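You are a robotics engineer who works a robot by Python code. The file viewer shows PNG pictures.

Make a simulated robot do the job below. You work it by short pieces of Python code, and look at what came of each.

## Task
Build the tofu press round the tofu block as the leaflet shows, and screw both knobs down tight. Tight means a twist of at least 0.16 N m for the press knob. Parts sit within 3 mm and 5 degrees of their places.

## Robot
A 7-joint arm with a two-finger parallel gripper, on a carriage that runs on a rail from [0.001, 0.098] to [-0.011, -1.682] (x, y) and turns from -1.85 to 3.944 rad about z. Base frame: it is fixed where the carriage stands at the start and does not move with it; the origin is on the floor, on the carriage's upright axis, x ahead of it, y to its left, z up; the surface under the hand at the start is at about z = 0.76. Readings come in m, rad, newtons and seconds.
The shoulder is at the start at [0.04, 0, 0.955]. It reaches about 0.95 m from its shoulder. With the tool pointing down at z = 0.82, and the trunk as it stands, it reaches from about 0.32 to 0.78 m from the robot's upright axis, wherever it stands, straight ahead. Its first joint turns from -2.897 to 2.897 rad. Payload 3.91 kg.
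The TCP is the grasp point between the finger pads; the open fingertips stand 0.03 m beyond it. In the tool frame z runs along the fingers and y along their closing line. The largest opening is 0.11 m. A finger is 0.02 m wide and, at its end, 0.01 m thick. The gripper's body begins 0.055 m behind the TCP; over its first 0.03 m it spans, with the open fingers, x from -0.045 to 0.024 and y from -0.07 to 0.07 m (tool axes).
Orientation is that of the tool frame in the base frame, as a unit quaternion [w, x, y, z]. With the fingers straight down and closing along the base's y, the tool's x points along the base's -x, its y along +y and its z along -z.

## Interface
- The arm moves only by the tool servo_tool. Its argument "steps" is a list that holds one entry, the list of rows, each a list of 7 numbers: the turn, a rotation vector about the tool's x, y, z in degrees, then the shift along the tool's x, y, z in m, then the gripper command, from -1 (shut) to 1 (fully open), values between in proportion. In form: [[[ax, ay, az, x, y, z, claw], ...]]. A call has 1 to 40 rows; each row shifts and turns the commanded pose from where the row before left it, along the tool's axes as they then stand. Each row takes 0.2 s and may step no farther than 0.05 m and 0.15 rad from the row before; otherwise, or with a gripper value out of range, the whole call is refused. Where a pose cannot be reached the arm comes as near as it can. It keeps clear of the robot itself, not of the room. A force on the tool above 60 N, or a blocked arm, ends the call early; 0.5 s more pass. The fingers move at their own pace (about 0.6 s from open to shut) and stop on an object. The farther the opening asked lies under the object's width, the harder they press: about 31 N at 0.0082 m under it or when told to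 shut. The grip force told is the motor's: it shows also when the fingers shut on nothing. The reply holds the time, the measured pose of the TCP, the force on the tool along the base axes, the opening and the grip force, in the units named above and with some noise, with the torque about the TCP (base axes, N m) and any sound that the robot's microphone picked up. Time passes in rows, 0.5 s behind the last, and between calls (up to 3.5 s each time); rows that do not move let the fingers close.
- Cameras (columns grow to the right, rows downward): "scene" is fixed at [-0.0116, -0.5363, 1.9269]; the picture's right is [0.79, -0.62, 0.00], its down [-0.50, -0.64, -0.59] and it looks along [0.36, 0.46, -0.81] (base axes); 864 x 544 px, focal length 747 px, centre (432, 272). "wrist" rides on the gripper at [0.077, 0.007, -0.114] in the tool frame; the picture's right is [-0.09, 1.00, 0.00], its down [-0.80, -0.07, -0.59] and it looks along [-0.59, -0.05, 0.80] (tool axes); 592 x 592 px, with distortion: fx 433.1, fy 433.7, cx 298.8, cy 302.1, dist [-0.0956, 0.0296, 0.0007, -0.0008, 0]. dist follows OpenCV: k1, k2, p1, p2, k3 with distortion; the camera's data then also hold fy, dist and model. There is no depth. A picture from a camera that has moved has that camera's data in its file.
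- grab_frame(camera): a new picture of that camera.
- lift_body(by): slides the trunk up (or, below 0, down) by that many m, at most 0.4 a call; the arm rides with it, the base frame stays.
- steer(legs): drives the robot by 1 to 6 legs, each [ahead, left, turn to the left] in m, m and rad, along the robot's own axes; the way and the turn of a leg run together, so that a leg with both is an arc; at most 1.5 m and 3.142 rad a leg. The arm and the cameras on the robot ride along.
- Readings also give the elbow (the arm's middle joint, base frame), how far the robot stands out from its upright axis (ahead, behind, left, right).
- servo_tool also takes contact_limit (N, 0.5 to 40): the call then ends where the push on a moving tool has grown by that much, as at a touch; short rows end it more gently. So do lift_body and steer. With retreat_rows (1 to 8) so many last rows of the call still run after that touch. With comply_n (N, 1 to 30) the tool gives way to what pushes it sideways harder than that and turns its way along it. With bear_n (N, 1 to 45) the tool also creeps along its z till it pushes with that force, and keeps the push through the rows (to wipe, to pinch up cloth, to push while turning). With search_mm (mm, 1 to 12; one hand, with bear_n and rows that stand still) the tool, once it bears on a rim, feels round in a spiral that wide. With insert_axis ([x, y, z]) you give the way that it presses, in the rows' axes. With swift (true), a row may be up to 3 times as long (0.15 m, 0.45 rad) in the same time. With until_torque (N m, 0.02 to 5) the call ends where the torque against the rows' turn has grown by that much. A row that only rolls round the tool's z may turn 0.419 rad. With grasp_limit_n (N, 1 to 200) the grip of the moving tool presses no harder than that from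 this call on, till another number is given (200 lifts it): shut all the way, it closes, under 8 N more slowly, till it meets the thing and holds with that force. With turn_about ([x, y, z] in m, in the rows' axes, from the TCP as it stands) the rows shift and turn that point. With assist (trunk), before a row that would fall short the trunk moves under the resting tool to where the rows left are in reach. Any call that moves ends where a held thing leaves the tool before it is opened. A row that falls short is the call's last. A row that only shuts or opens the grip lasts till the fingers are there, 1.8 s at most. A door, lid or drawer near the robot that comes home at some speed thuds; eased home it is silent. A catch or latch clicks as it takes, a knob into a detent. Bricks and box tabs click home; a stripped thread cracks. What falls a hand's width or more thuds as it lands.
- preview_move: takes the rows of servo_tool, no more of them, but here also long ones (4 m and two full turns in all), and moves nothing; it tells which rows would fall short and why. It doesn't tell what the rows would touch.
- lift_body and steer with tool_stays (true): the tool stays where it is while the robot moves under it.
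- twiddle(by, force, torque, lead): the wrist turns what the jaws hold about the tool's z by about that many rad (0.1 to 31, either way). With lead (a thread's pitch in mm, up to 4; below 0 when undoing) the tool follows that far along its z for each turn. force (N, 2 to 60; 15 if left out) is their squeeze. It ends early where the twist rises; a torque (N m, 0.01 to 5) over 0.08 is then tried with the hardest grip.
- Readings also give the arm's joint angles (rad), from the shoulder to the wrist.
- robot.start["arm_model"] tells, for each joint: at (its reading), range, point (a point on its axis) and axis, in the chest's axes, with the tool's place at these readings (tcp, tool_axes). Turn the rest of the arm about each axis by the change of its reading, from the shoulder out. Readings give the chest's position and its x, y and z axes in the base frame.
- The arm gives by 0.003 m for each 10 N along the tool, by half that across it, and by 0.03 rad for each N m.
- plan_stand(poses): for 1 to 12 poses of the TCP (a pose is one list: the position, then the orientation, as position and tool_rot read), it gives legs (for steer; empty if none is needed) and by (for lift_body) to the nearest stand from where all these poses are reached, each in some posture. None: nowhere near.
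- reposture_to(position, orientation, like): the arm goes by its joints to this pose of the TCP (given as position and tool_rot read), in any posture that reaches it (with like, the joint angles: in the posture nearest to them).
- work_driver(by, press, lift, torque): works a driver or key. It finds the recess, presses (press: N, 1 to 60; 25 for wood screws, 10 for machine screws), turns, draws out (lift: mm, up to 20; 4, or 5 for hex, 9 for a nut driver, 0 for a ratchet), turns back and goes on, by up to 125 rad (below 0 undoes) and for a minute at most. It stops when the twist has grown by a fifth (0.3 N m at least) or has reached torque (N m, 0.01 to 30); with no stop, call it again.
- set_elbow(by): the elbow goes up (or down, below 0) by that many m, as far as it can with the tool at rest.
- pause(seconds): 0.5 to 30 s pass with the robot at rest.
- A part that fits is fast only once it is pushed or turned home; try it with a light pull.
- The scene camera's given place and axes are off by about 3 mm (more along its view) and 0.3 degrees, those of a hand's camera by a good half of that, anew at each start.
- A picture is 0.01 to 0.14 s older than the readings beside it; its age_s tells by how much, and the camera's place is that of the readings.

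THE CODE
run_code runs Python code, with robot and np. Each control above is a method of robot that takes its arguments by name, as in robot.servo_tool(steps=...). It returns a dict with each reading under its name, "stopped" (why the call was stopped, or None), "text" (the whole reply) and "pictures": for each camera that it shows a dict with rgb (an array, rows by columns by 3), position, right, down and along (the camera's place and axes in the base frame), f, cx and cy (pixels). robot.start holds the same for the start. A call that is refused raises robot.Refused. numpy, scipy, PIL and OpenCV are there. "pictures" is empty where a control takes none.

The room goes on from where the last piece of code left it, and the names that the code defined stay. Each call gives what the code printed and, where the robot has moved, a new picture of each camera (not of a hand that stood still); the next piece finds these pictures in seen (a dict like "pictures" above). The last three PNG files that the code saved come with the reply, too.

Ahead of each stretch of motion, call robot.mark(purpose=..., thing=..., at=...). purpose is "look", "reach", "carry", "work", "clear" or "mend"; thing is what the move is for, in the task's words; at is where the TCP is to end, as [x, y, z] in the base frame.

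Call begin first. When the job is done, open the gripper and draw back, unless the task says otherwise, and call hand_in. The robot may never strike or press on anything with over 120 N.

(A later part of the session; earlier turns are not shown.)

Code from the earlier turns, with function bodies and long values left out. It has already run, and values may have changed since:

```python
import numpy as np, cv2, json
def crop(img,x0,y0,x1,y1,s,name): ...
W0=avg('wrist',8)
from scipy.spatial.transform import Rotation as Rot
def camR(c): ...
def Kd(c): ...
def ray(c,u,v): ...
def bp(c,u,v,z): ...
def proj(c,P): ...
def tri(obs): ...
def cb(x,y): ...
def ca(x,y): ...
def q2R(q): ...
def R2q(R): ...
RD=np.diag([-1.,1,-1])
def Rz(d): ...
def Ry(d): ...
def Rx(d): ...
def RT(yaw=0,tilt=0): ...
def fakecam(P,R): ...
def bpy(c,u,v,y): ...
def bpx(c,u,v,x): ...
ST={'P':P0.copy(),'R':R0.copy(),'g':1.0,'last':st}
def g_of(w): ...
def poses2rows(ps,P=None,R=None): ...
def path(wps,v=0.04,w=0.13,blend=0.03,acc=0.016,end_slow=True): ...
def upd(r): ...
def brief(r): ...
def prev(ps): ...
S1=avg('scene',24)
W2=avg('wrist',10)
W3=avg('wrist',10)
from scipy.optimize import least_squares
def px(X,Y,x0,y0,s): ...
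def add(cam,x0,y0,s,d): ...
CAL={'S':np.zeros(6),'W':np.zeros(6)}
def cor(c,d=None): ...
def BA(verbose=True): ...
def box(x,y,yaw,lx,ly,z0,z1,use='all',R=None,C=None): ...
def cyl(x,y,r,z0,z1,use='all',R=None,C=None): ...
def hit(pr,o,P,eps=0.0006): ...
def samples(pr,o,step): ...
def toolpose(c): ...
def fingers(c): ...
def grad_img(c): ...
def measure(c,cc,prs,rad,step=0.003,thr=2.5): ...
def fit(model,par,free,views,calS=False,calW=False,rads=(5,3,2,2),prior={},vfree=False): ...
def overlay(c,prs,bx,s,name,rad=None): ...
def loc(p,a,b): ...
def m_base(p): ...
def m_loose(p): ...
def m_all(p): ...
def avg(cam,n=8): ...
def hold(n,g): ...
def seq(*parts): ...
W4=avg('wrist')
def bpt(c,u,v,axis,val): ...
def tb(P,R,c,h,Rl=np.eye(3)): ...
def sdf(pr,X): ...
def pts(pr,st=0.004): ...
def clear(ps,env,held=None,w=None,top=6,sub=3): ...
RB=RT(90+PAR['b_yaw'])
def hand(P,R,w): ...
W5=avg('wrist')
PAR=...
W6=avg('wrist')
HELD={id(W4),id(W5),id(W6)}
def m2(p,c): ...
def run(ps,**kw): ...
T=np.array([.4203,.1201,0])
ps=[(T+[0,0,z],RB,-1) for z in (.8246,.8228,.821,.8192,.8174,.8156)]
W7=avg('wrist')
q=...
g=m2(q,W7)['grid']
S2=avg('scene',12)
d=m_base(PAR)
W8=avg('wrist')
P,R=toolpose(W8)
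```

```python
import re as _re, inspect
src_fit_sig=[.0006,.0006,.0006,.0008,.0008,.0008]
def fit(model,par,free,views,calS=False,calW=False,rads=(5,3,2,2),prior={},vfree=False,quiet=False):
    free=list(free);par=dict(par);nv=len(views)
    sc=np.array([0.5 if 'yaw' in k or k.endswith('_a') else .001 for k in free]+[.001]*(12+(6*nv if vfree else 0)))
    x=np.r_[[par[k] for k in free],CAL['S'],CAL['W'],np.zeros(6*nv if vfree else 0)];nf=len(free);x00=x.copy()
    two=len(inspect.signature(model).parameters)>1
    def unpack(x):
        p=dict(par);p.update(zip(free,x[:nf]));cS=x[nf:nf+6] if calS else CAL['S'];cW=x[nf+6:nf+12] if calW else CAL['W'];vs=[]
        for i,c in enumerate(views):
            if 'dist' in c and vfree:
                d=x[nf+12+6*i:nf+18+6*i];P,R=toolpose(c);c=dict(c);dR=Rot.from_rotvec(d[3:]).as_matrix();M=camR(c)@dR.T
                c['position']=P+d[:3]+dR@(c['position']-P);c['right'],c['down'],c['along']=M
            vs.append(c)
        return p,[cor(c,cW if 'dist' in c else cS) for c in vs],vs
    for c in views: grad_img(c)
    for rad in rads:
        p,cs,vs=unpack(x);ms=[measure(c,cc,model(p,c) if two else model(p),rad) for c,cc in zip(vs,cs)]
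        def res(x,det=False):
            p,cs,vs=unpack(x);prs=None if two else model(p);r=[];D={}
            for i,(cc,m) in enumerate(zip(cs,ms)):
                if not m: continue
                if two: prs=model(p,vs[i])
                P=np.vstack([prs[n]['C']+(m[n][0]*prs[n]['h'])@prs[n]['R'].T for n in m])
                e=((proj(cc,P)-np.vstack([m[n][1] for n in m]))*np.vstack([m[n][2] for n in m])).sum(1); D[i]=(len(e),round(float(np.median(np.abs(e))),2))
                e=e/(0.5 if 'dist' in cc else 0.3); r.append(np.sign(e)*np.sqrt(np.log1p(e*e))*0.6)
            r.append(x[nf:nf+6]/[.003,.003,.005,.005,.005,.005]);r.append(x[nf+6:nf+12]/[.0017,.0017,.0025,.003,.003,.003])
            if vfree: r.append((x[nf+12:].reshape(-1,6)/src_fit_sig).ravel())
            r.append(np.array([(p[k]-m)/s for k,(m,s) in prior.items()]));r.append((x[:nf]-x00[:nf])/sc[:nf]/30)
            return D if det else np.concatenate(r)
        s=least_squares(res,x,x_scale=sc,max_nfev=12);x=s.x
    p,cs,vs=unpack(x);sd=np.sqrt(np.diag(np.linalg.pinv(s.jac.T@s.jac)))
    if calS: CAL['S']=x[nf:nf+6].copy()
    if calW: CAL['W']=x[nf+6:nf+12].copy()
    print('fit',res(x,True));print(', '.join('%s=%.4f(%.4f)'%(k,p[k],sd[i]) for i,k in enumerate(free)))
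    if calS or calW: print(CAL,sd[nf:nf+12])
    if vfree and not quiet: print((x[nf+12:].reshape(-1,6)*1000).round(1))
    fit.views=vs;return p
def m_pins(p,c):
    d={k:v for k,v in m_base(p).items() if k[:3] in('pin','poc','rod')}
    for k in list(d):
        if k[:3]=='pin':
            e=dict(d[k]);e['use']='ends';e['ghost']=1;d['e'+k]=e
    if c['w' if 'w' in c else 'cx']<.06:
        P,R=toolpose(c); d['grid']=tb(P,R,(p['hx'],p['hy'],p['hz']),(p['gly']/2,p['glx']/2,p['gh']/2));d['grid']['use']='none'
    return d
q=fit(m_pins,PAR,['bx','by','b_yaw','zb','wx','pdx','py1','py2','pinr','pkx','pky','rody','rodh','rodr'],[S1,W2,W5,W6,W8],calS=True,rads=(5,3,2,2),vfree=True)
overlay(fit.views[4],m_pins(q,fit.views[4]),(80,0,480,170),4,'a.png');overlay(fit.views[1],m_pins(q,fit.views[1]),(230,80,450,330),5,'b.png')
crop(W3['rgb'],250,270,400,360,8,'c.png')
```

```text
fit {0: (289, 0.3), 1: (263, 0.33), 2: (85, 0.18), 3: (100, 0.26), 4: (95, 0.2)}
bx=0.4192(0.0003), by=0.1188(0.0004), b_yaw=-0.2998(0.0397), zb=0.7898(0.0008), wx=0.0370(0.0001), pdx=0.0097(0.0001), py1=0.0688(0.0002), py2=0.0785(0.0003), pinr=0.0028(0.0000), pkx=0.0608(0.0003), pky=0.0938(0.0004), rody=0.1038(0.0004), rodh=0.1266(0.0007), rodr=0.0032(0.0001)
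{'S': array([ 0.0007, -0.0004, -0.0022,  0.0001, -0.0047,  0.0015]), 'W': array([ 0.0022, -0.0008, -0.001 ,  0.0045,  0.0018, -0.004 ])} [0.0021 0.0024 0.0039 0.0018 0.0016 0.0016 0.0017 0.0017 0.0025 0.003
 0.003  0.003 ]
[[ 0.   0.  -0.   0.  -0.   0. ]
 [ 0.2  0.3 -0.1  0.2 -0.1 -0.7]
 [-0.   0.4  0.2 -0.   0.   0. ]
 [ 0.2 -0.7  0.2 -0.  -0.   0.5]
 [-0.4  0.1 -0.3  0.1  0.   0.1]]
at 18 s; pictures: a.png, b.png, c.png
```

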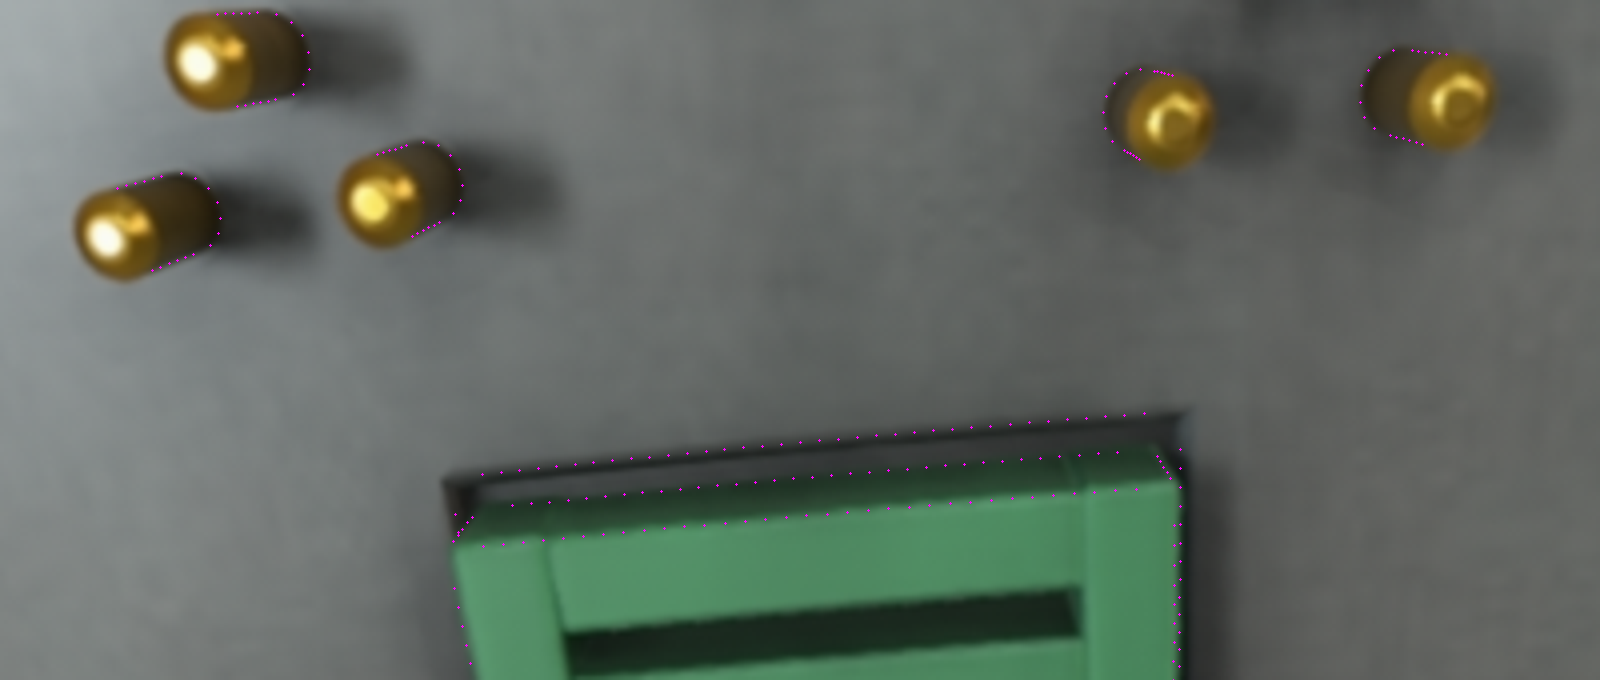

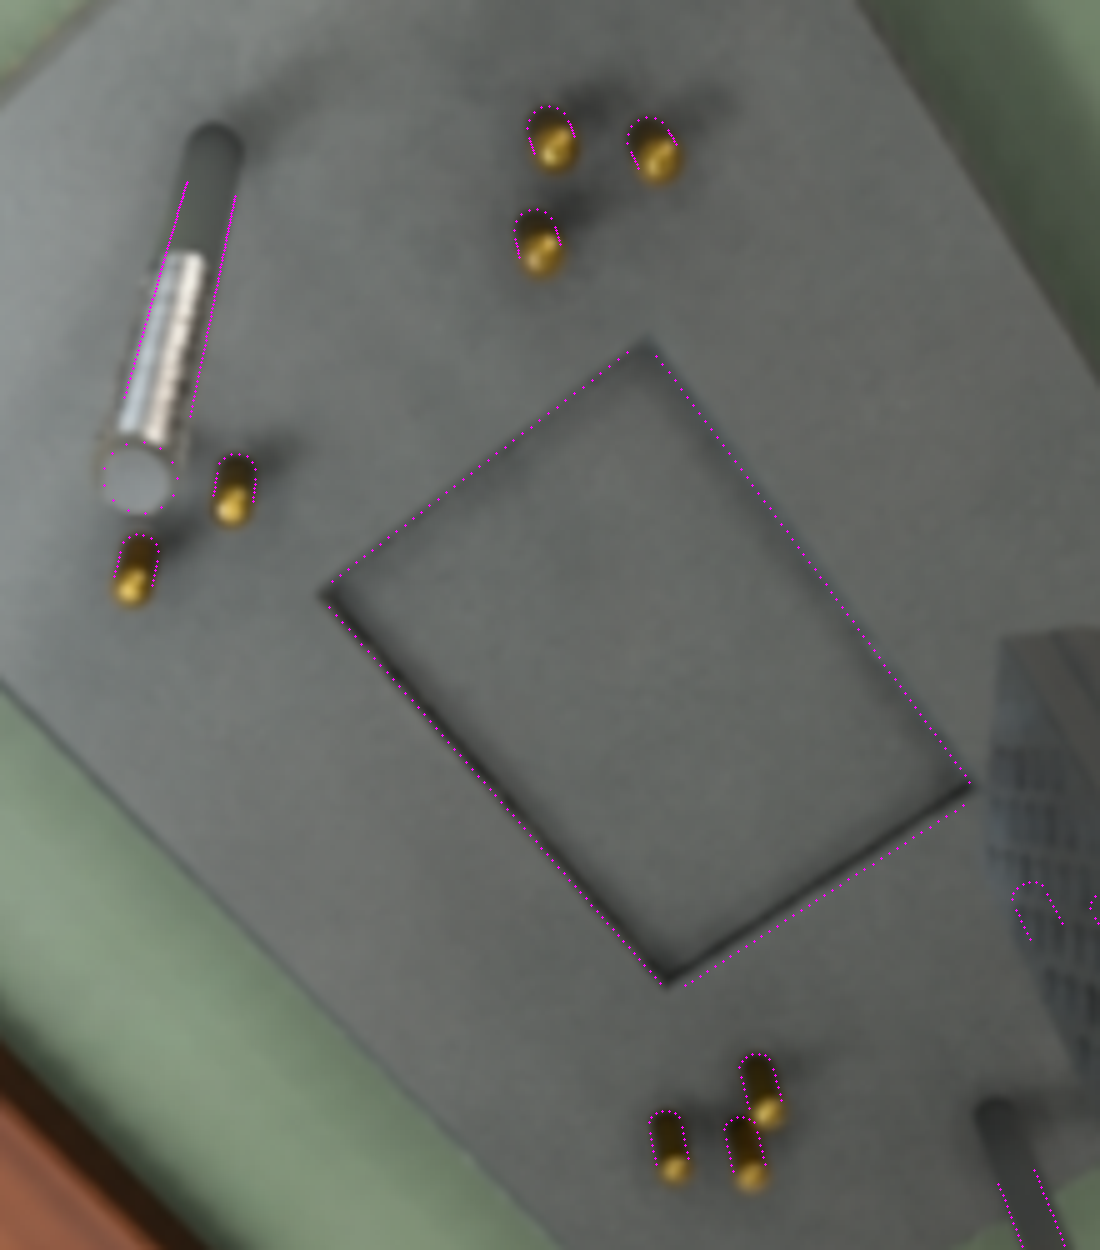

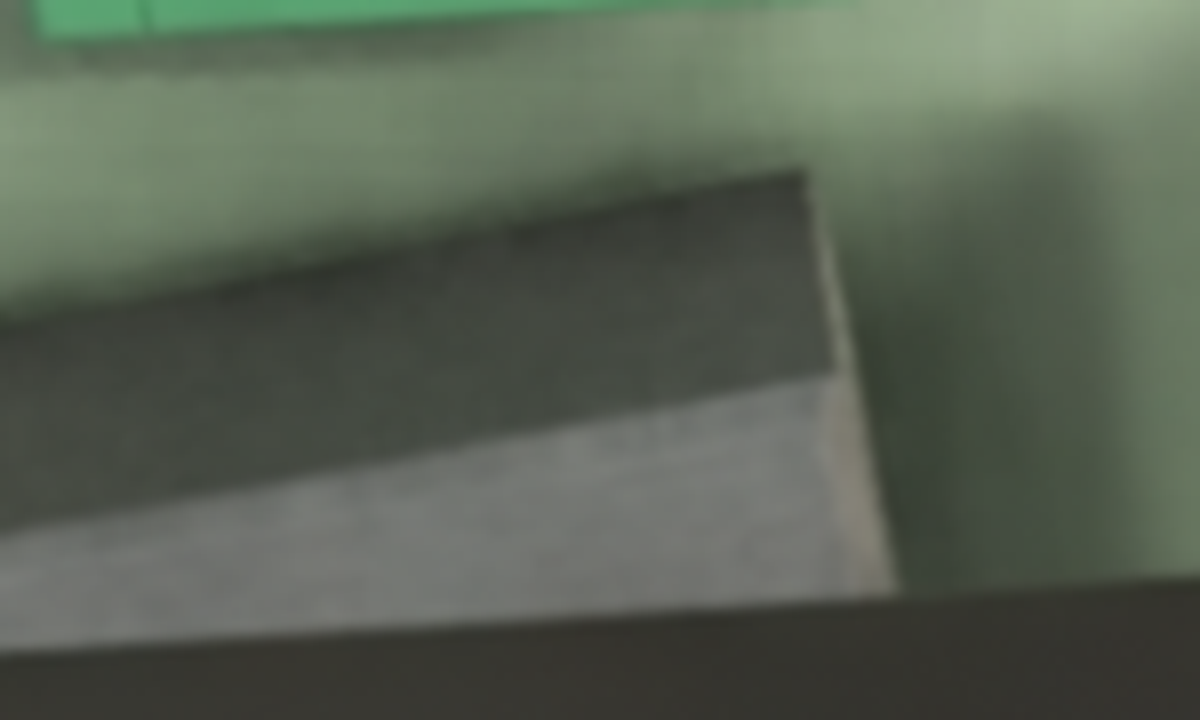

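```python
PAR.update({k:q[k] for k in ['bx','by','b_yaw','zb','wx','pdx','py1','py2','pinr','pky','rody','rodh','rodr']});PAR['zbe']=.7877
def m3(p,c):
    d=m_all(p);d['plate']=box(p['bx'],p['by'],p['b_yaw'],p['blx'],p['bly'],p['zt'],p['zbe'],'all')
    for k in list(d):
        if k[:3]=='pin': e=dict(d[k]);e['use']='ends';e['ghost']=1;d['e'+k]=e
    if c.get('w',1)<.06:
        P,R=toolpose(c); d['grid']=tb(P,R,(p['hx'],p['hy'],p['hz']),(p['gly']/2,p['glx']/2,p['gh']/2),Rz(p['h_yaw'])@np.diag([1,-1,-1.]))
    return d
PAR=fit(m3,PAR,[k for k in PAR if k!='pinh'],[S1,W0,W2,W3,W4,W5,W8],True,True,rads=(3,2),prior={'zt':(.761,.001),'fh1':(.008,.001),'hy':(0,.0002)},vfree=True)
cS=cor(S1)
def cr(x,y): return (300+x/9-.5,135+y/9-.5)
for n,a,b in [('E1',(162,375),(385,715)),('L1',(335,245),(625,665)),('E2',(565,215),(795,548)),('L2',(727,90),(1035,508))]:
    for z in (.82,.83,.84):
        A,B_=bp(cS,*cr(*a),z),bp(cS,*cr(*b),z);print(n,z,(A+B_)/2,np.linalg.norm(A-B_).round(4),np.degrees(np.arctan2(-(A-B_)[0],(A-B_)[1])).round(1))
print(bp(cS,*cr(405,885),.766),bp(cS,*cr(1040,692),.766),bp(cS,*cr(280,925),.766))
```

```text
fit {0: (1055, 0.2), 1: (400, 0.2), 2: (764, 0.25), 3: (280, 0.17), 4: (92, 0.22), 5: (276, 0.25), 6: (247, 0.25)}
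zt=0.7612(0.0009), zb=0.7880(0.0009), bx=0.4200(0.0004), by=0.1185(0.0007), b_yaw=-0.3999(0.1009), blx=0.1580(0.0003), bly=0.2569(0.0005), pkx=0.0626(0.0002), pky=0.0942(0.0003), rody=0.1042(0.0002), rodr=0.0032(0.0001), rodh=0.1278(0.0006), wx=0.0371(0.0001), pdx=0.0097(0.0001), py1=0.0692(0.0002), py2=0.0788(0.0002), pinr=0.0027(0.0000), gx=0.3522(0.0004), gy=-0.0797(0.0005), g_yaw=-10.4204(0.1527), glx=0.0570(0.0002), gly=0.0882(0.0003), gh=0.0126(0.0002), fx=0.4768(0.0005), fy=-0.0775(0.0006), f_yaw=-5.1020(0.1577), flx=0.0570(0.0003), fly=0.0844(0.0003), fh1=0.0088(0.0006), fbx=0.0286(0.0001), fby=0.0703(0.0002), fh2=0.0405(0.0003), tx=0.4594(0.0006), ty=-0.2063(0.0005), t_yaw=0.0893(0.1920), tlx=0.0554(0.0002), tly=0.0871(0.0003), th=0.0402(0.0005), rx=0.5762(0.0006), ry=0.0673(0.0008), r_yaw=-3.3339(0.1058), rlx=0.0335(0.0002), rly=0.2474(0.0006), rh=0.0148(0.0003), holer=0.0047(0.0001), hx=-0.0001(0.0006), hy=0.0001(0.0002), hz=0.0307(0.0010), h_yaw=0.2034(0.1166), zbe=0.7869(0.0009)
{'S': array([-0.0023, -0.0008,  0.0025, -0.0002, -0.002 ,  0.003 ]), 'W': array([ 0.0022, -0.0011, -0.0004,  0.0053, -0.0015, -0.0028])} [0.0017 0.002  0.0023 0.0014 0.0014 0.0016 0.0003 0.0008 0.0008 0.0011
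 0.0013 0.0014]
[[ 0.   0.  -0.   0.   0.   0. ]
 [ 0.6  0.5  0.1  0.2 -0.4 -0. ]
 [-0.   0.   0.8 -0.3  0.6 -0.1]
 [-0.5 -0.1 -0.3 -0.1  0.1 -0. ]
 [-0.2  0.  -0.2 -0.   0.   0.1]
 [ 0.2 -0.1  0.2 -0.2 -0.   0.6]
 [-0.  -0.5 -0.6  0.2 -0.8 -0.4]]
E1 0.82 [0.4354 0.3698 0.82  ] 0.1146 -8.4
E1 0.83 [0.4314 0.3616 0.83  ] 0.1135 -8.4
E1 0.84 [0.4273 0.3534 0.84  ] 0.1125 -8.4
L1 0.82 [0.4861 0.3643 0.82  ] 0.1447 -8.3
L1 0.83 [0.4816 0.3561 0.83  ] 0.1434 -8.3
L1 0.84 [0.4771 0.348  0.84  ] 0.1421 -8.3
E2 0.82 [0.5337 0.3542 0.82  ] 0.1156 -9.2
E2 0.83 [0.5287 0.3461 0.83  ] 0.1146 -9.2
E2 0.84 [0.5238 0.3381 0.84  ] 0.1135 -9.2
L2 0.82 [0.5841 0.3473 0.82  ] 0.1487 -8.7
L2 0.83 [0.5787 0.3394 0.83  ] 0.1474 -8.7
L2 0.84 [0.5733 0.3314 0.84  ] 0.146 -8.7
[0.4244 0.3109 0.766 ] [0.5685 0.2684 0.766 ] [0.3964 0.3186 0.766 ]
at 18 s; pictures: none, as the robot has not moved
```

```python
PAR['zb']=.7895
def wall(x,y,yaw,L,t,z0,z1,name,long=True,p=None):
    d={};R=Rz(yaw)
    if long:
        a=p['nin'];b=p['nout'];zn=z1-p['nd']
        d[name+'m']=box(x,y,yaw,t,2*a,z0,z1,'nobot')
        for s in(-1,1):
            v=R@np.array([0,s*(b+L/2)/2,0]);d[name+'e%d'%s]=box(x+v[0],y+v[1],yaw,t,L/2-b,z0,z1,'nobot')
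        d[name+'b']=box(x,y,yaw,t,L-.002,z0,zn,'none')
    else: d[name]=box(x,y,yaw,t,L,z0,z1,'nobot')
    return d
PAR.update(E1x=.434,E1y=.367,E1_yaw=-8.6,L1x=.4847,L1y=.362,L1_yaw=-8.6,E2x=.532,E2y=.352,E2_yaw=-8.6,L2x=.5825,L2y=.345,L2_yaw=-8.6,LL=.148,EL=.114,wt=.012,zr0=.766,zr1=.823,nin=.046,nout=.060,nd=.028)
def m_rack(p,names=('E1','L1','E2','L2')):
    d={}
    for n in names: d.update(wall(p[n+'x'],p[n+'y'],p[n+'_yaw'],p['LL'] if n[0]=='L' else p['EL'],p['wt'],p['zr0'],p['zr1'],n,n[0]=='L',p))
    return d
ENV={k:v for k,v in m_all(PAR).items() if k not in('pocket','grid','hole1','hole-1')};ENV.update(m_rack(PAR))
go=g_of(.068);P=ST['P'].copy();RL=RT(90-8.6)
psA=[(P,RB,go)]
ps=seq(lambda:psA,lambda:path([(P+[0,0,.11],RB,go),((.44,.20,.975),RT(87),g_of(.06)),((.48,.33,.96),RT(83),g_of(.05)),((.484,.358,.885),RL,g_of(.042))],blend=.04))
clear(ps,ENV)
robot.mark(purpose='clear',thing='green drain grid',at=(P+[0,0,.11]).tolist())
```

```text
n 14 clear: [(('tip-1', 'plate'), np.float64(4.6), 0), (('tip1', 'plate'), np.float64(4.6), 0), (('cam', 'rod-1'), np.float64(16.9), 0), (('tip1', 'rod1'), np.float64(22.8), 7), (('fin-1', 'plate'), np.float64(31.6), 0), (('fin1', 'plate'), np.float64(31.6), 0)]
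at 18 s; pictures: none, as the robot has not moved
```

```python
robot.mark(purpose='reach',thing='first long wall',at=[.484,.358,.831])
r=run(ps)
W9=avg('wrist');S3=avg('scene',10);P,R=toolpose(W9);print(P,Rot.from_matrix(R@RD.T).as_rotvec(degrees=True))
overlay(W9,m_rack(PAR),(0,0,592,380),2.6,'a.png')
crop(S3['rgb'],350,230,470,350,8,'b.png')
```

```text
t 21.4 pos [0.4847, 0.3578, 0.8809] rot [ 0.    0.12 81.24] F [0.0, -0.3, 0.7] T [0.01, 0.03, -0.02] w 0.042 gf 0.0 stop None
    joint angles: [-0.515, 0.613, 0.236, 1.534, -0.159, 1.016, -0.625]
    joints allow a turn about the tool's z of: [4.363, -2.967]
[0.4838 0.3573 0.8829] [ 0.2109  0.192  81.1766]
at 21 s; pictures: scene, wrist, a.png, b.png
```

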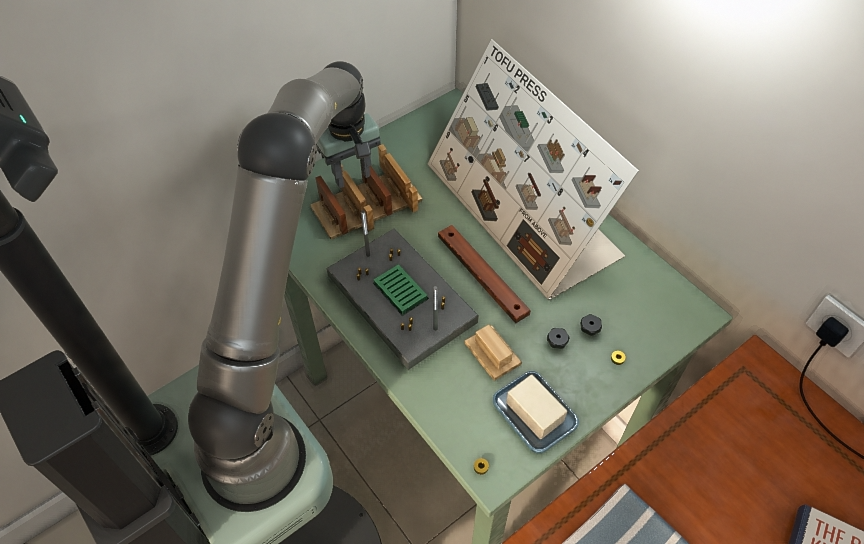

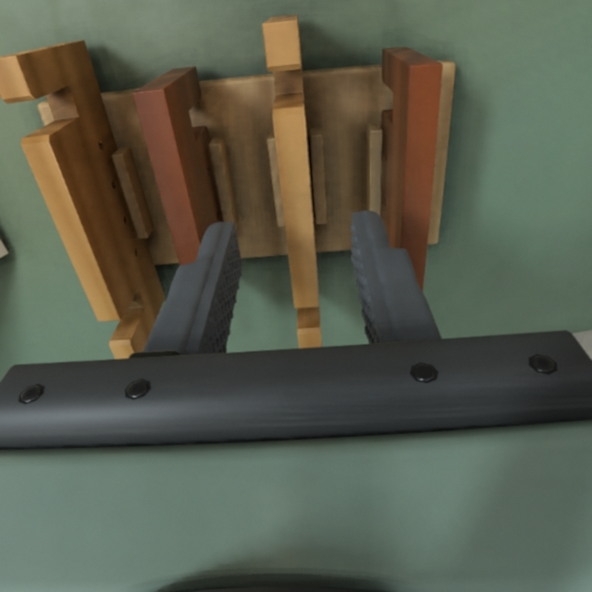

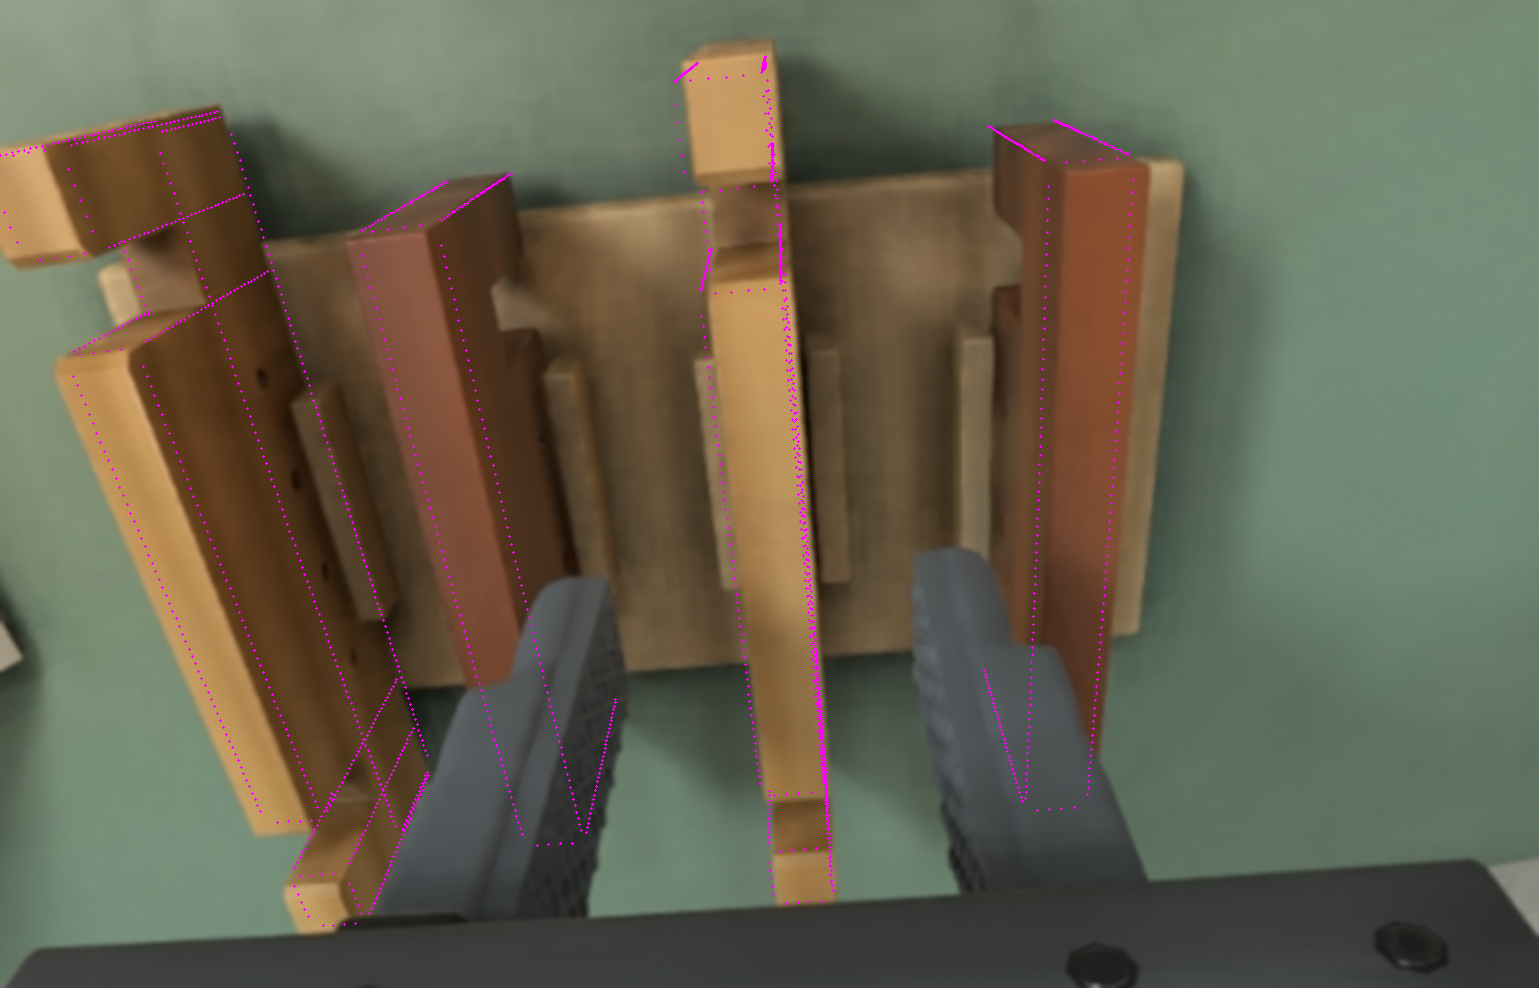

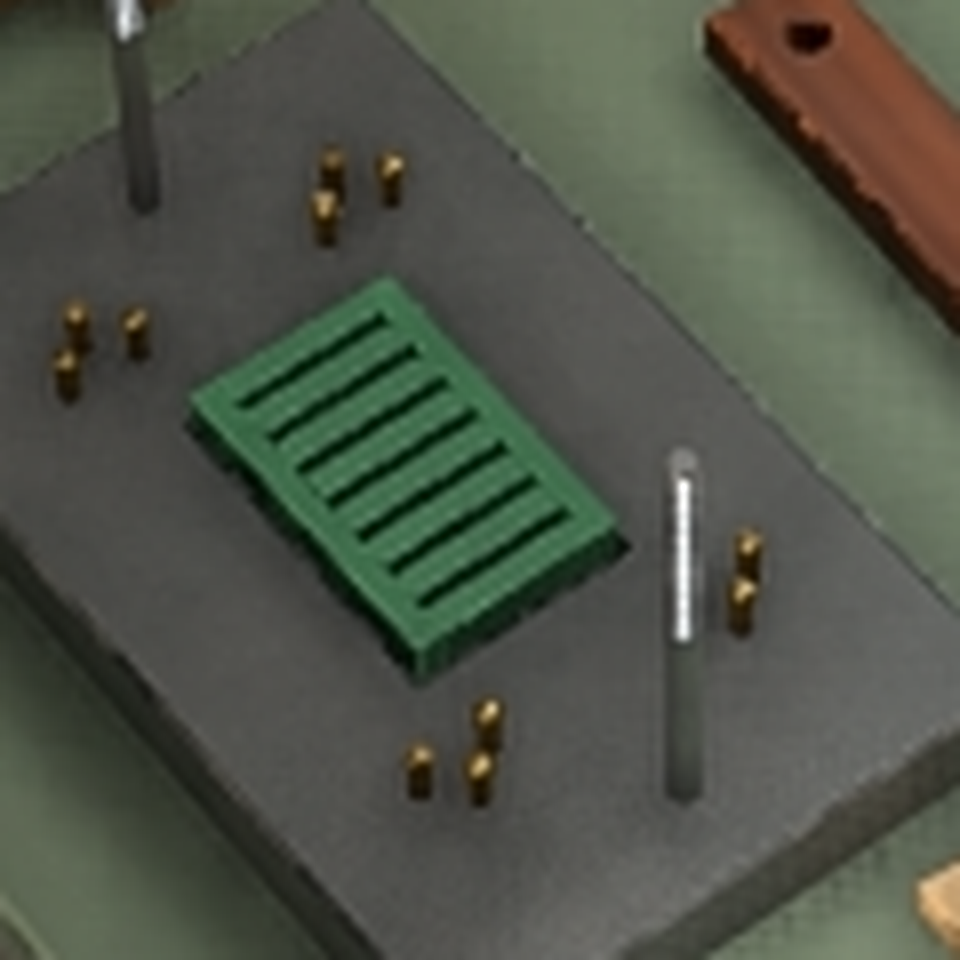

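```python
ST['P'][2]-=.0028
_samples=samples
def samples(pr,o,step):
    U,T=_samples(pr,o,step)
    if 'filt' in pr and len(U): m=pr['filt'](U,T);U,T=U[m],T[m]
    return U,T
def wallF(C,R,p,name):
    """C: middle of the top face, R: axes (x thickness, y length, z up)"""
    d={};long=name[0]=='L';t=p['wt'];H=p['LH'] if long else p['EH'];L=p['LL'] if long else p['EL']
    def b(y0,y1,za,zb,use,f=None):
        q=dict(t='b',C=C+R@np.array([0,(y0+y1)/2,(za+zb)/2]),R=R,h=np.array([t/2,abs(y1-y0)/2,abs(zb-za)/2]),use=use)
        if f: q['filt']=f
        return q
    if long:
        a,o,nd=p['nin'],p['nout'],p['nd']
        d[name+'m']=b(-a,a,-nd,0,'all',lambda U,T:~((U[:,2]==-1)&(T[:,1]==1)))
        for s in(-1,1): d[name+'e%d'%s]=b(s*o,s*L/2,-nd,0,'all',lambda U,T:~(U[:,2]==-1))
        d[name+'b']=b(-L/2,L/2,-H,-nd,'all',lambda U,T:U[:,2]<1)
    else:
        a,o,nd=p['ein'],p['eout'],p['ed']
        d[name+'t']=b(-L/2,L/2,-H+nd,0,'nobot')
        d[name+'m']=b(-a,a,-H,-H+nd,'all',lambda U,T:U[:,2]<1)
        for s in(-1,1): d[name+'e%d'%s]=b(s*o,s*L/2,-H,-H+nd,'all',lambda U,T:U[:,2]<1)
    return d
def m_rack(p,names=('E1','L1','E2','L2')):
    d={}
    for n in names: d.update(wallF(np.array([p[n+'x'],p[n+'y'],p['zr0']+(p['LH'] if n[0]=='L' else p['EH'])]),Rz(p[n+'_yaw'])@Ry(p[n+'_a']),p,n))
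    return d
PAR.update(LH=.06,EH=.06,ein=.030,eout=.044,ed=.03,nd=.03,wt=.011,LL=.15,nin=.0465,nout=.0605,E1_a=0,E2_a=0,L1_a=0,L2_a=0,E1x=.433,E1y=.366,L1x=.483,L1y=.359,E2x=.532,L2x=.582)
RK=[n+s for n in('E1','L1','E2','L2') for s in('x','y','_yaw','_a')]
PAR=fit(m_rack,PAR,RK+['LH','EH','ein','eout','ed','nd','wt','LL','EL','nin','nout','zr0'],[S1,W9],rads=(7,5,3,2,2),prior={n+'_a':(0,.5) for n in('E1','L1','E2','L2')})
overlay(W9,m_rack(PAR),(0,0,592,380),2.6,'a.png');overlay(S1,m_rack(PAR),(300,135,440,265),8,'b.png')
```

```text
Traceback (most recent call last):
  File "code29", line 32, in <module>
    PAR=fit(m_rack,PAR,RK+['LH','EH','ein','eout','ed','nd','wt','LL','EL','nin','nout','zr0'],[S1,W9],rads=(7,5,3,2,2),prior={n+'_a':(0,.5) for n in('E1','L1','E2','L2')})
  File "code25", line 19, in fit
    p,cs,vs=unpack(x);ms=[measure(c,cc,model(p,c) if two else model(p),rad) for c,cc in zip(vs,cs)]
                                       ~~~~~^^^^^
  File "code29", line 28, in m_rack
    for n in names: d.update(wallF(np.array([p[n+'x'],p[n+'y'],p['zr0']+(p['LH'] if n[0]=='L' else p['EH'])]),Rz(p[n+'_yaw'])@Ry(p[n+'_a']),p,n))
                                             ~^^^^^^^
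KeyError: 'positionx'
at 21 s; pictures: none, as the robot has not moved
```

```python
PAR=fit(lambda p:m_rack(p),PAR,RK+['LH','EH','ein','eout','ed','nd','wt','LL','EL','nin','nout','zr0'],[S1,W9],rads=(7,5,3,2,2),prior={n+'_a':(0,.5) for n in('E1','L1','E2','L2')})
overlay(W9,m_rack(PAR),(0,0,592,380),2.6,'a.png');overlay(S1,m_rack(PAR),(300,135,440,265),8,'b.png')
```

```text
fit {0: (485, 0.41), 1: (551, 0.23)}
E1x=0.4327(0.0001), E1y=0.3663(0.0003), E1_yaw=-8.8831(0.1283), E1_a=-0.5113(0.1371), L1x=0.4827(0.0001), L1y=0.3594(0.0002), L1_yaw=-8.9276(0.0455), L1_a=-0.2446(0.0823), E2x=0.5329(0.0002), E2y=0.3507(0.0003), E2_yaw=-8.9408(0.1855), E2_a=0.2337(0.2181), L2x=0.5810(0.0003), L2y=0.3440(0.0002), L2_yaw=-8.8003(0.0891), L2_a=-0.3341(0.2856), LH=0.0597(0.0006), EH=0.0566(0.0005), ein=0.0319(0.0005), eout=0.0416(0.0003), ed=0.0028(0.0260), nd=0.0314(0.0011), wt=0.0119(0.0001), LL=0.1474(0.0005), EL=0.1114(0.0006), nin=0.0453(0.0002), nout=0.0586(0.0002), zr0=0.7700(0.0004)
at 21 s; pictures: a.png, b.png
```

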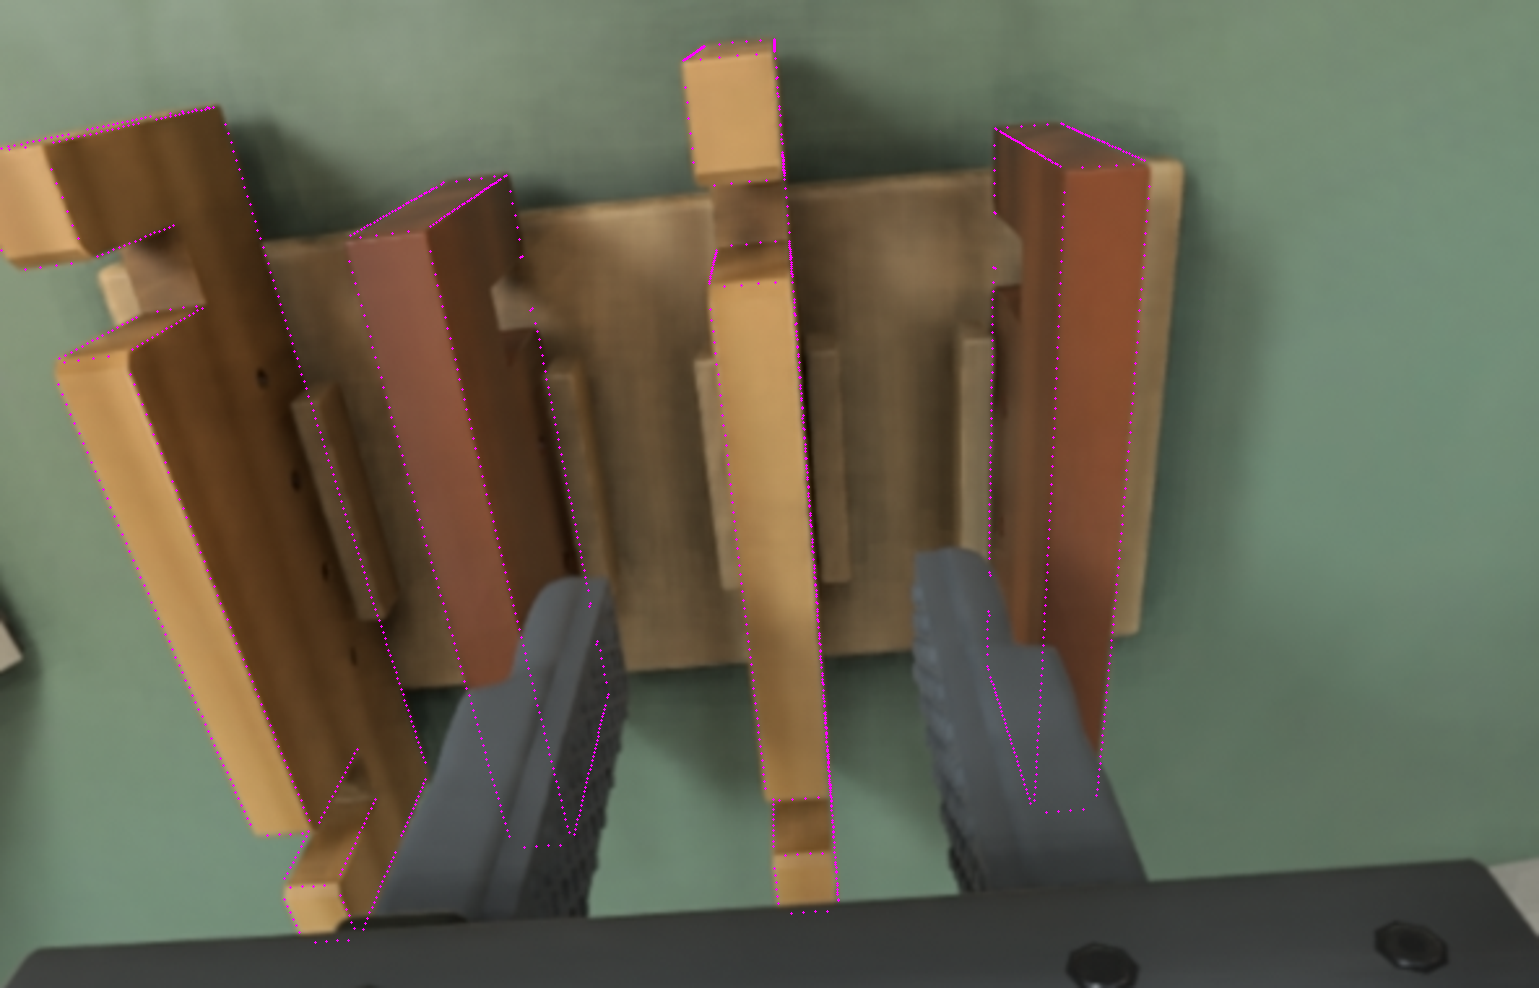

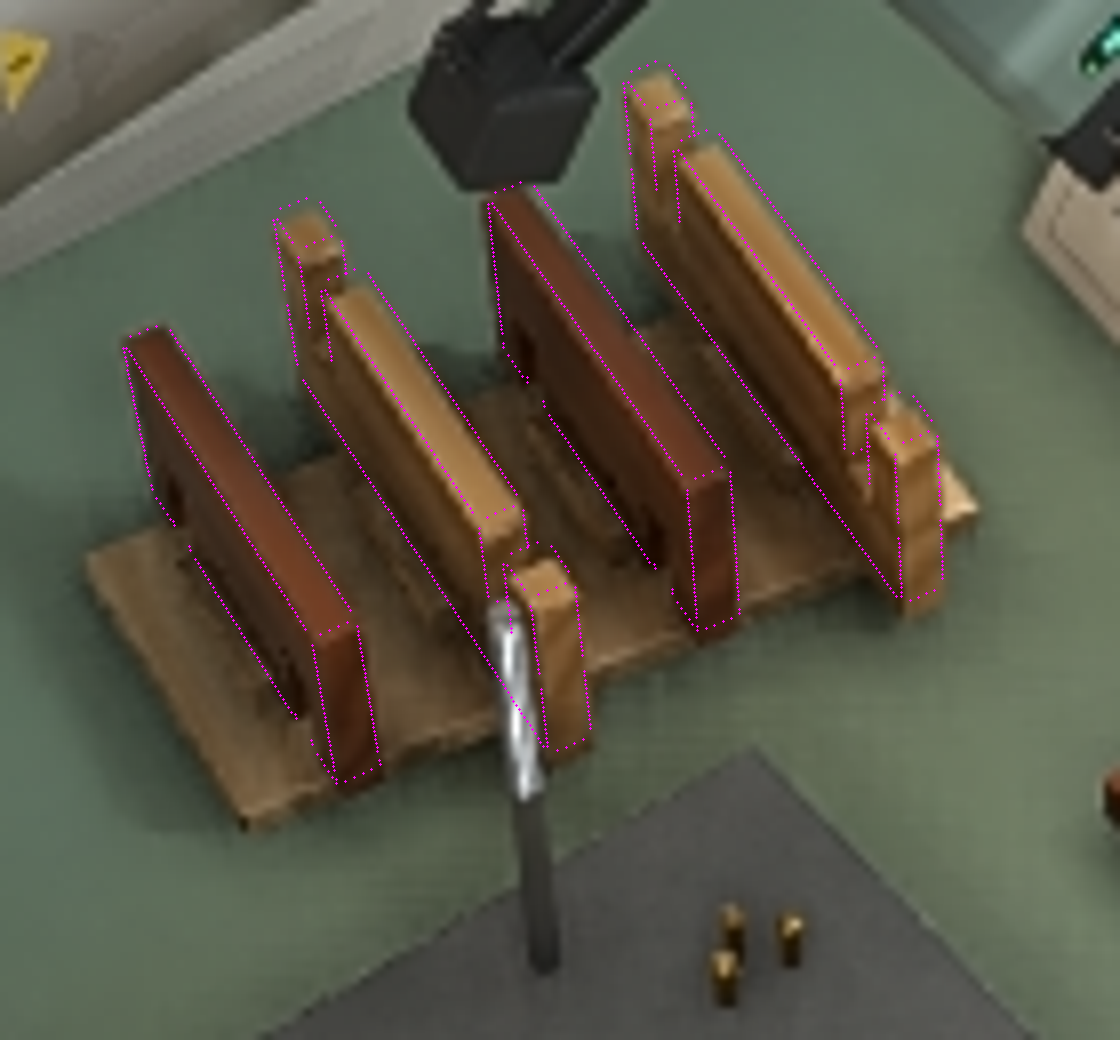

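```python
cw=cor(W9)['position'];k=(cw[2]-.826)/(cw[2]-.8297)
q=dict(PAR)
for n in('L1','L2'):
    q[n+'x']=cw[0]+(q[n+'x']-cw[0])*k;q[n+'y']=cw[1]+(q[n+'y']-cw[1])*k
for s in('LL','nin','nout'): q[s]*=k
q.update(zr0=.766,LH=.06,EH=.06,ed=.03,ein=.0305,eout=.044,EL=.112)
def m4(p,c):
    d=m_rack(p) if c['cx']>400 or c.get('w')==W9['w'] else {}
    if c.get('w')!=W9['w']: d.update(m3(p,c))
    return d
q=fit(m4,q,RK+['LH','EH','ein','eout','nd','wt','LL','EL','nin','nout','zr0','bx','by','b_yaw','zb','zt','zbe','gx','gy','fx','fy','tx','ty','rx','ry','rodh','hx','hz'],[S1,W9,W0,W2,W3,W5,W8],True,True,rads=(3,2,2),prior={**{n+'_a':(0,.3) for n in('E1','L1','E2','L2')},'zt':(.761,.001)},vfree=True)
overlay(fit.views[1],m_rack(q),(0,0,592,380),2.6,'a.png');overlay(S1,m_rack(q),(300,135,440,265),8,'b.png')
```

```text
fit {0: (1571, 0.19), 1: (544, 0.25), 2: (400, 0.21), 3: (750, 0.25), 4: (280, 0.18), 5: (277, 0.25), 6: (258, 0.26)}
E1x=0.4327(0.0004), E1y=0.3655(0.0007), E1_yaw=-8.9900(0.1286), E1_a=-0.1148(0.1408), L1x=0.4817(0.0004), L1y=0.3573(0.0007), L1_yaw=-8.9197(0.0678), L1_a=-0.2085(0.0981), E2x=0.5312(0.0004), E2y=0.3501(0.0007), E2_yaw=-8.8395(0.1521), E2_a=0.0289(0.1906), L2x=0.5797(0.0005), L2y=0.3420(0.0007), L2_yaw=-8.8527(0.0974), L2_a=0.0314(0.2180), LH=0.0585(0.0005), EH=0.0574(0.0005), ein=0.0310(0.0004), eout=0.0432(0.0003), nd=0.0307(0.0010), wt=0.0119(0.0001), LL=0.1469(0.0004), EL=0.1141(0.0006), nin=0.0452(0.0002), nout=0.0584(0.0002), zr0=0.7695(0.0012), bx=0.4201(0.0003), by=0.1188(0.0005), b_yaw=-0.4257(0.0418), zb=0.7882(0.0009), zt=0.7613(0.0009), zbe=0.7870(0.0009), gx=0.3523(0.0003), gy=-0.0794(0.0005), fx=0.4768(0.0003), fy=-0.0772(0.0005), tx=0.4594(0.0003), ty=-0.2061(0.0005), rx=0.5764(0.0003), ry=0.0677(0.0005), rodh=0.1277(0.0005), hx=0.0001(0.0005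), hz=0.0308(0.0009)
{'S': array([-0.0006, -0.0005,  0.0018,  0.0003, -0.0033,  0.004 ]), 'W': array([ 0.0022, -0.0015, -0.0004,  0.0047, -0.0014, -0.0027])} [0.0014 0.0017 0.0011 0.0012 0.001  0.0007 0.0001 0.0007 0.0008 0.0008
 0.0007 0.0006]
[[-0.  -0.  -0.  -0.  -0.  -0. ]
 [-0.9 -1.7 -1.9  0.  -0.   0.3]
 [ 0.7  0.6  0.4  0.5 -0.4 -0.2]
 [ 0.2  0.3  1.1 -0.3  0.6 -0.3]
 [-0.4  0.3  0.   0.   0.  -0.1]
 [ 0.4  0.4  0.5 -0.2 -0.1  0.5]
 [ 0.1  0.  -0.2  0.1 -0.9 -0.3]]
at 21 s; pictures: a.png, b.png
```

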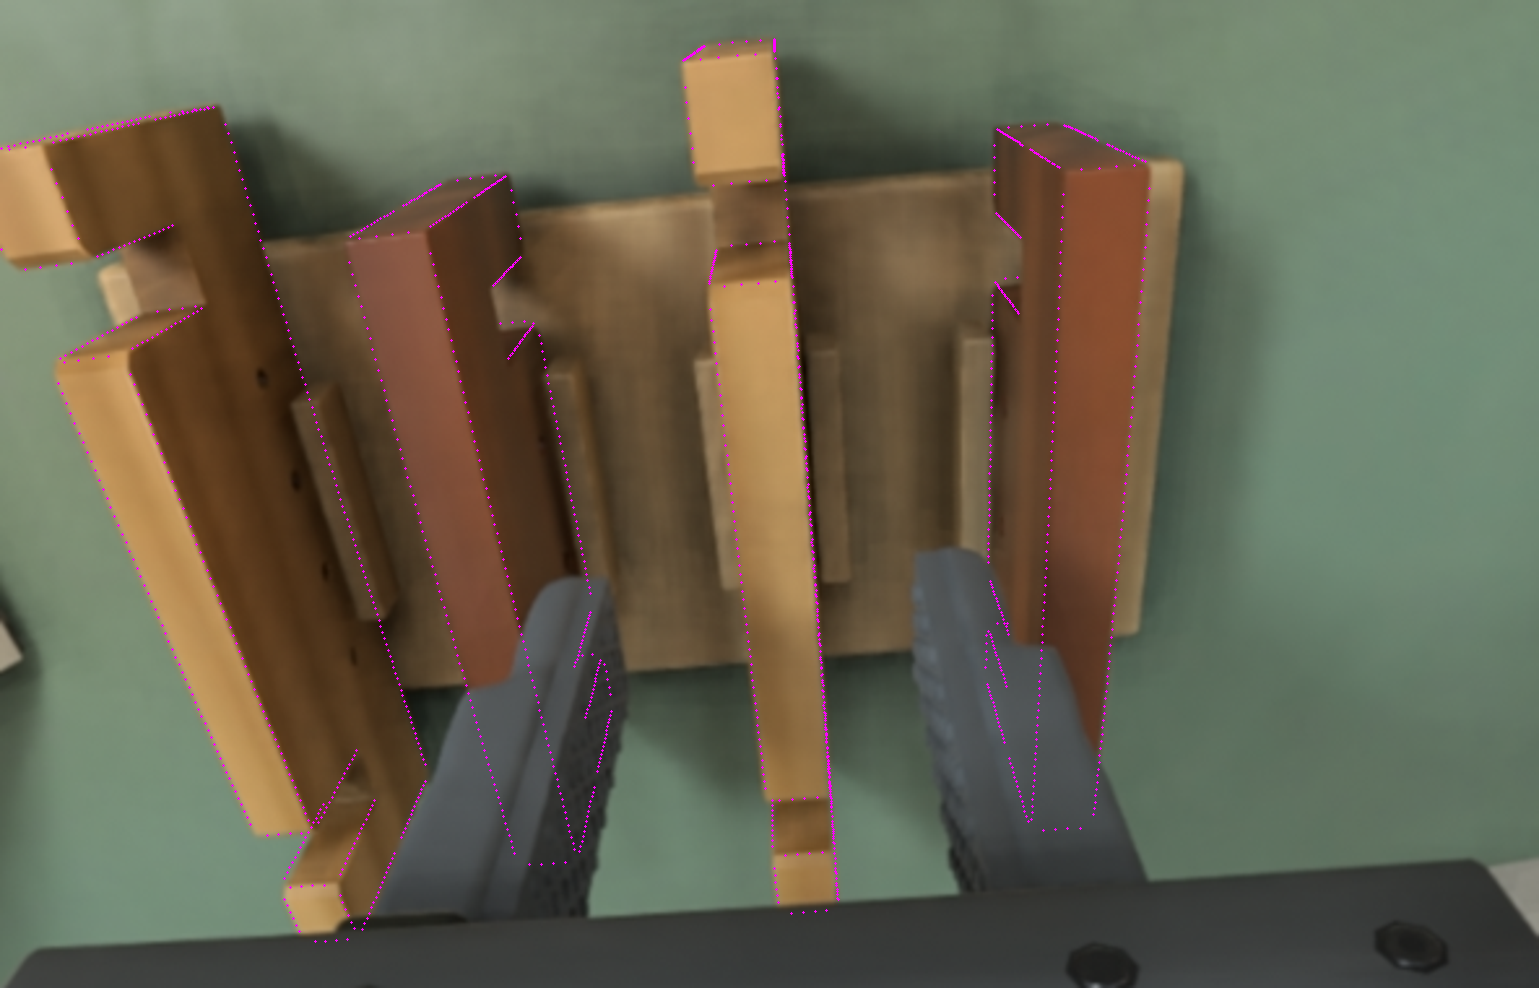

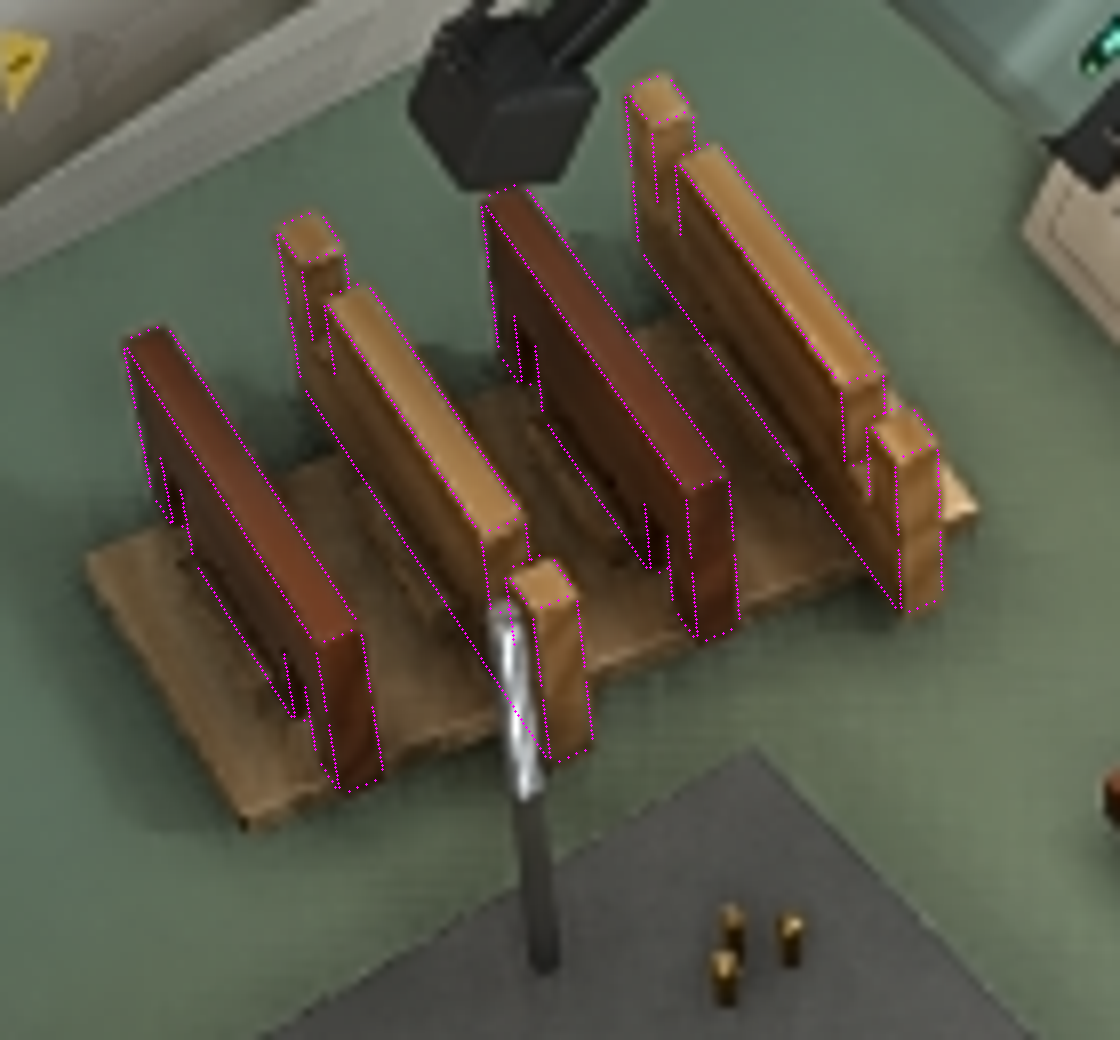

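```python
PAR=q
RL=RT(90-8.85);G=np.array([.4828,.3602,.834])
robot.mark(purpose='reach',thing='first long wall',at=G.tolist())
ps=seq(lambda:path([(G+[0,0,.025],RL,g_of(.034)),(G,RL,g_of(.026))],v=.025),lambda:hold(1,g_of(.026)),lambda:hold(1,-1))
r=run(ps)
W10=avg('wrist');P,R=toolpose(W10);print(P,Rot.from_matrix(R@RD.T).as_rotvec(degrees=True))
overlay(W10,m_rack(PAR),(0,0,592,380),2.6,'a.png')
```

```text
t 23.0 pos [0.4837, 0.3606, 0.8333] rot [ 0.12  0.25 81.24] F [0.1, 0.1, 0.2] T [0.02, 0.03, 0.0] w 0.0114 gf 30.9 stop None
    mean force: [-0.23, -0.16, 0.01]
    joint angles: [-0.525, 0.681, 0.225, 1.564, -0.176, 0.922, -0.607]
    joints allow a turn about the tool's z of: [4.363, -2.967]
[0.4828 0.3599 0.8347] [ 0.1994  0.2662 81.3306]
at 23 s; pictures: scene, wrist, a.png
```

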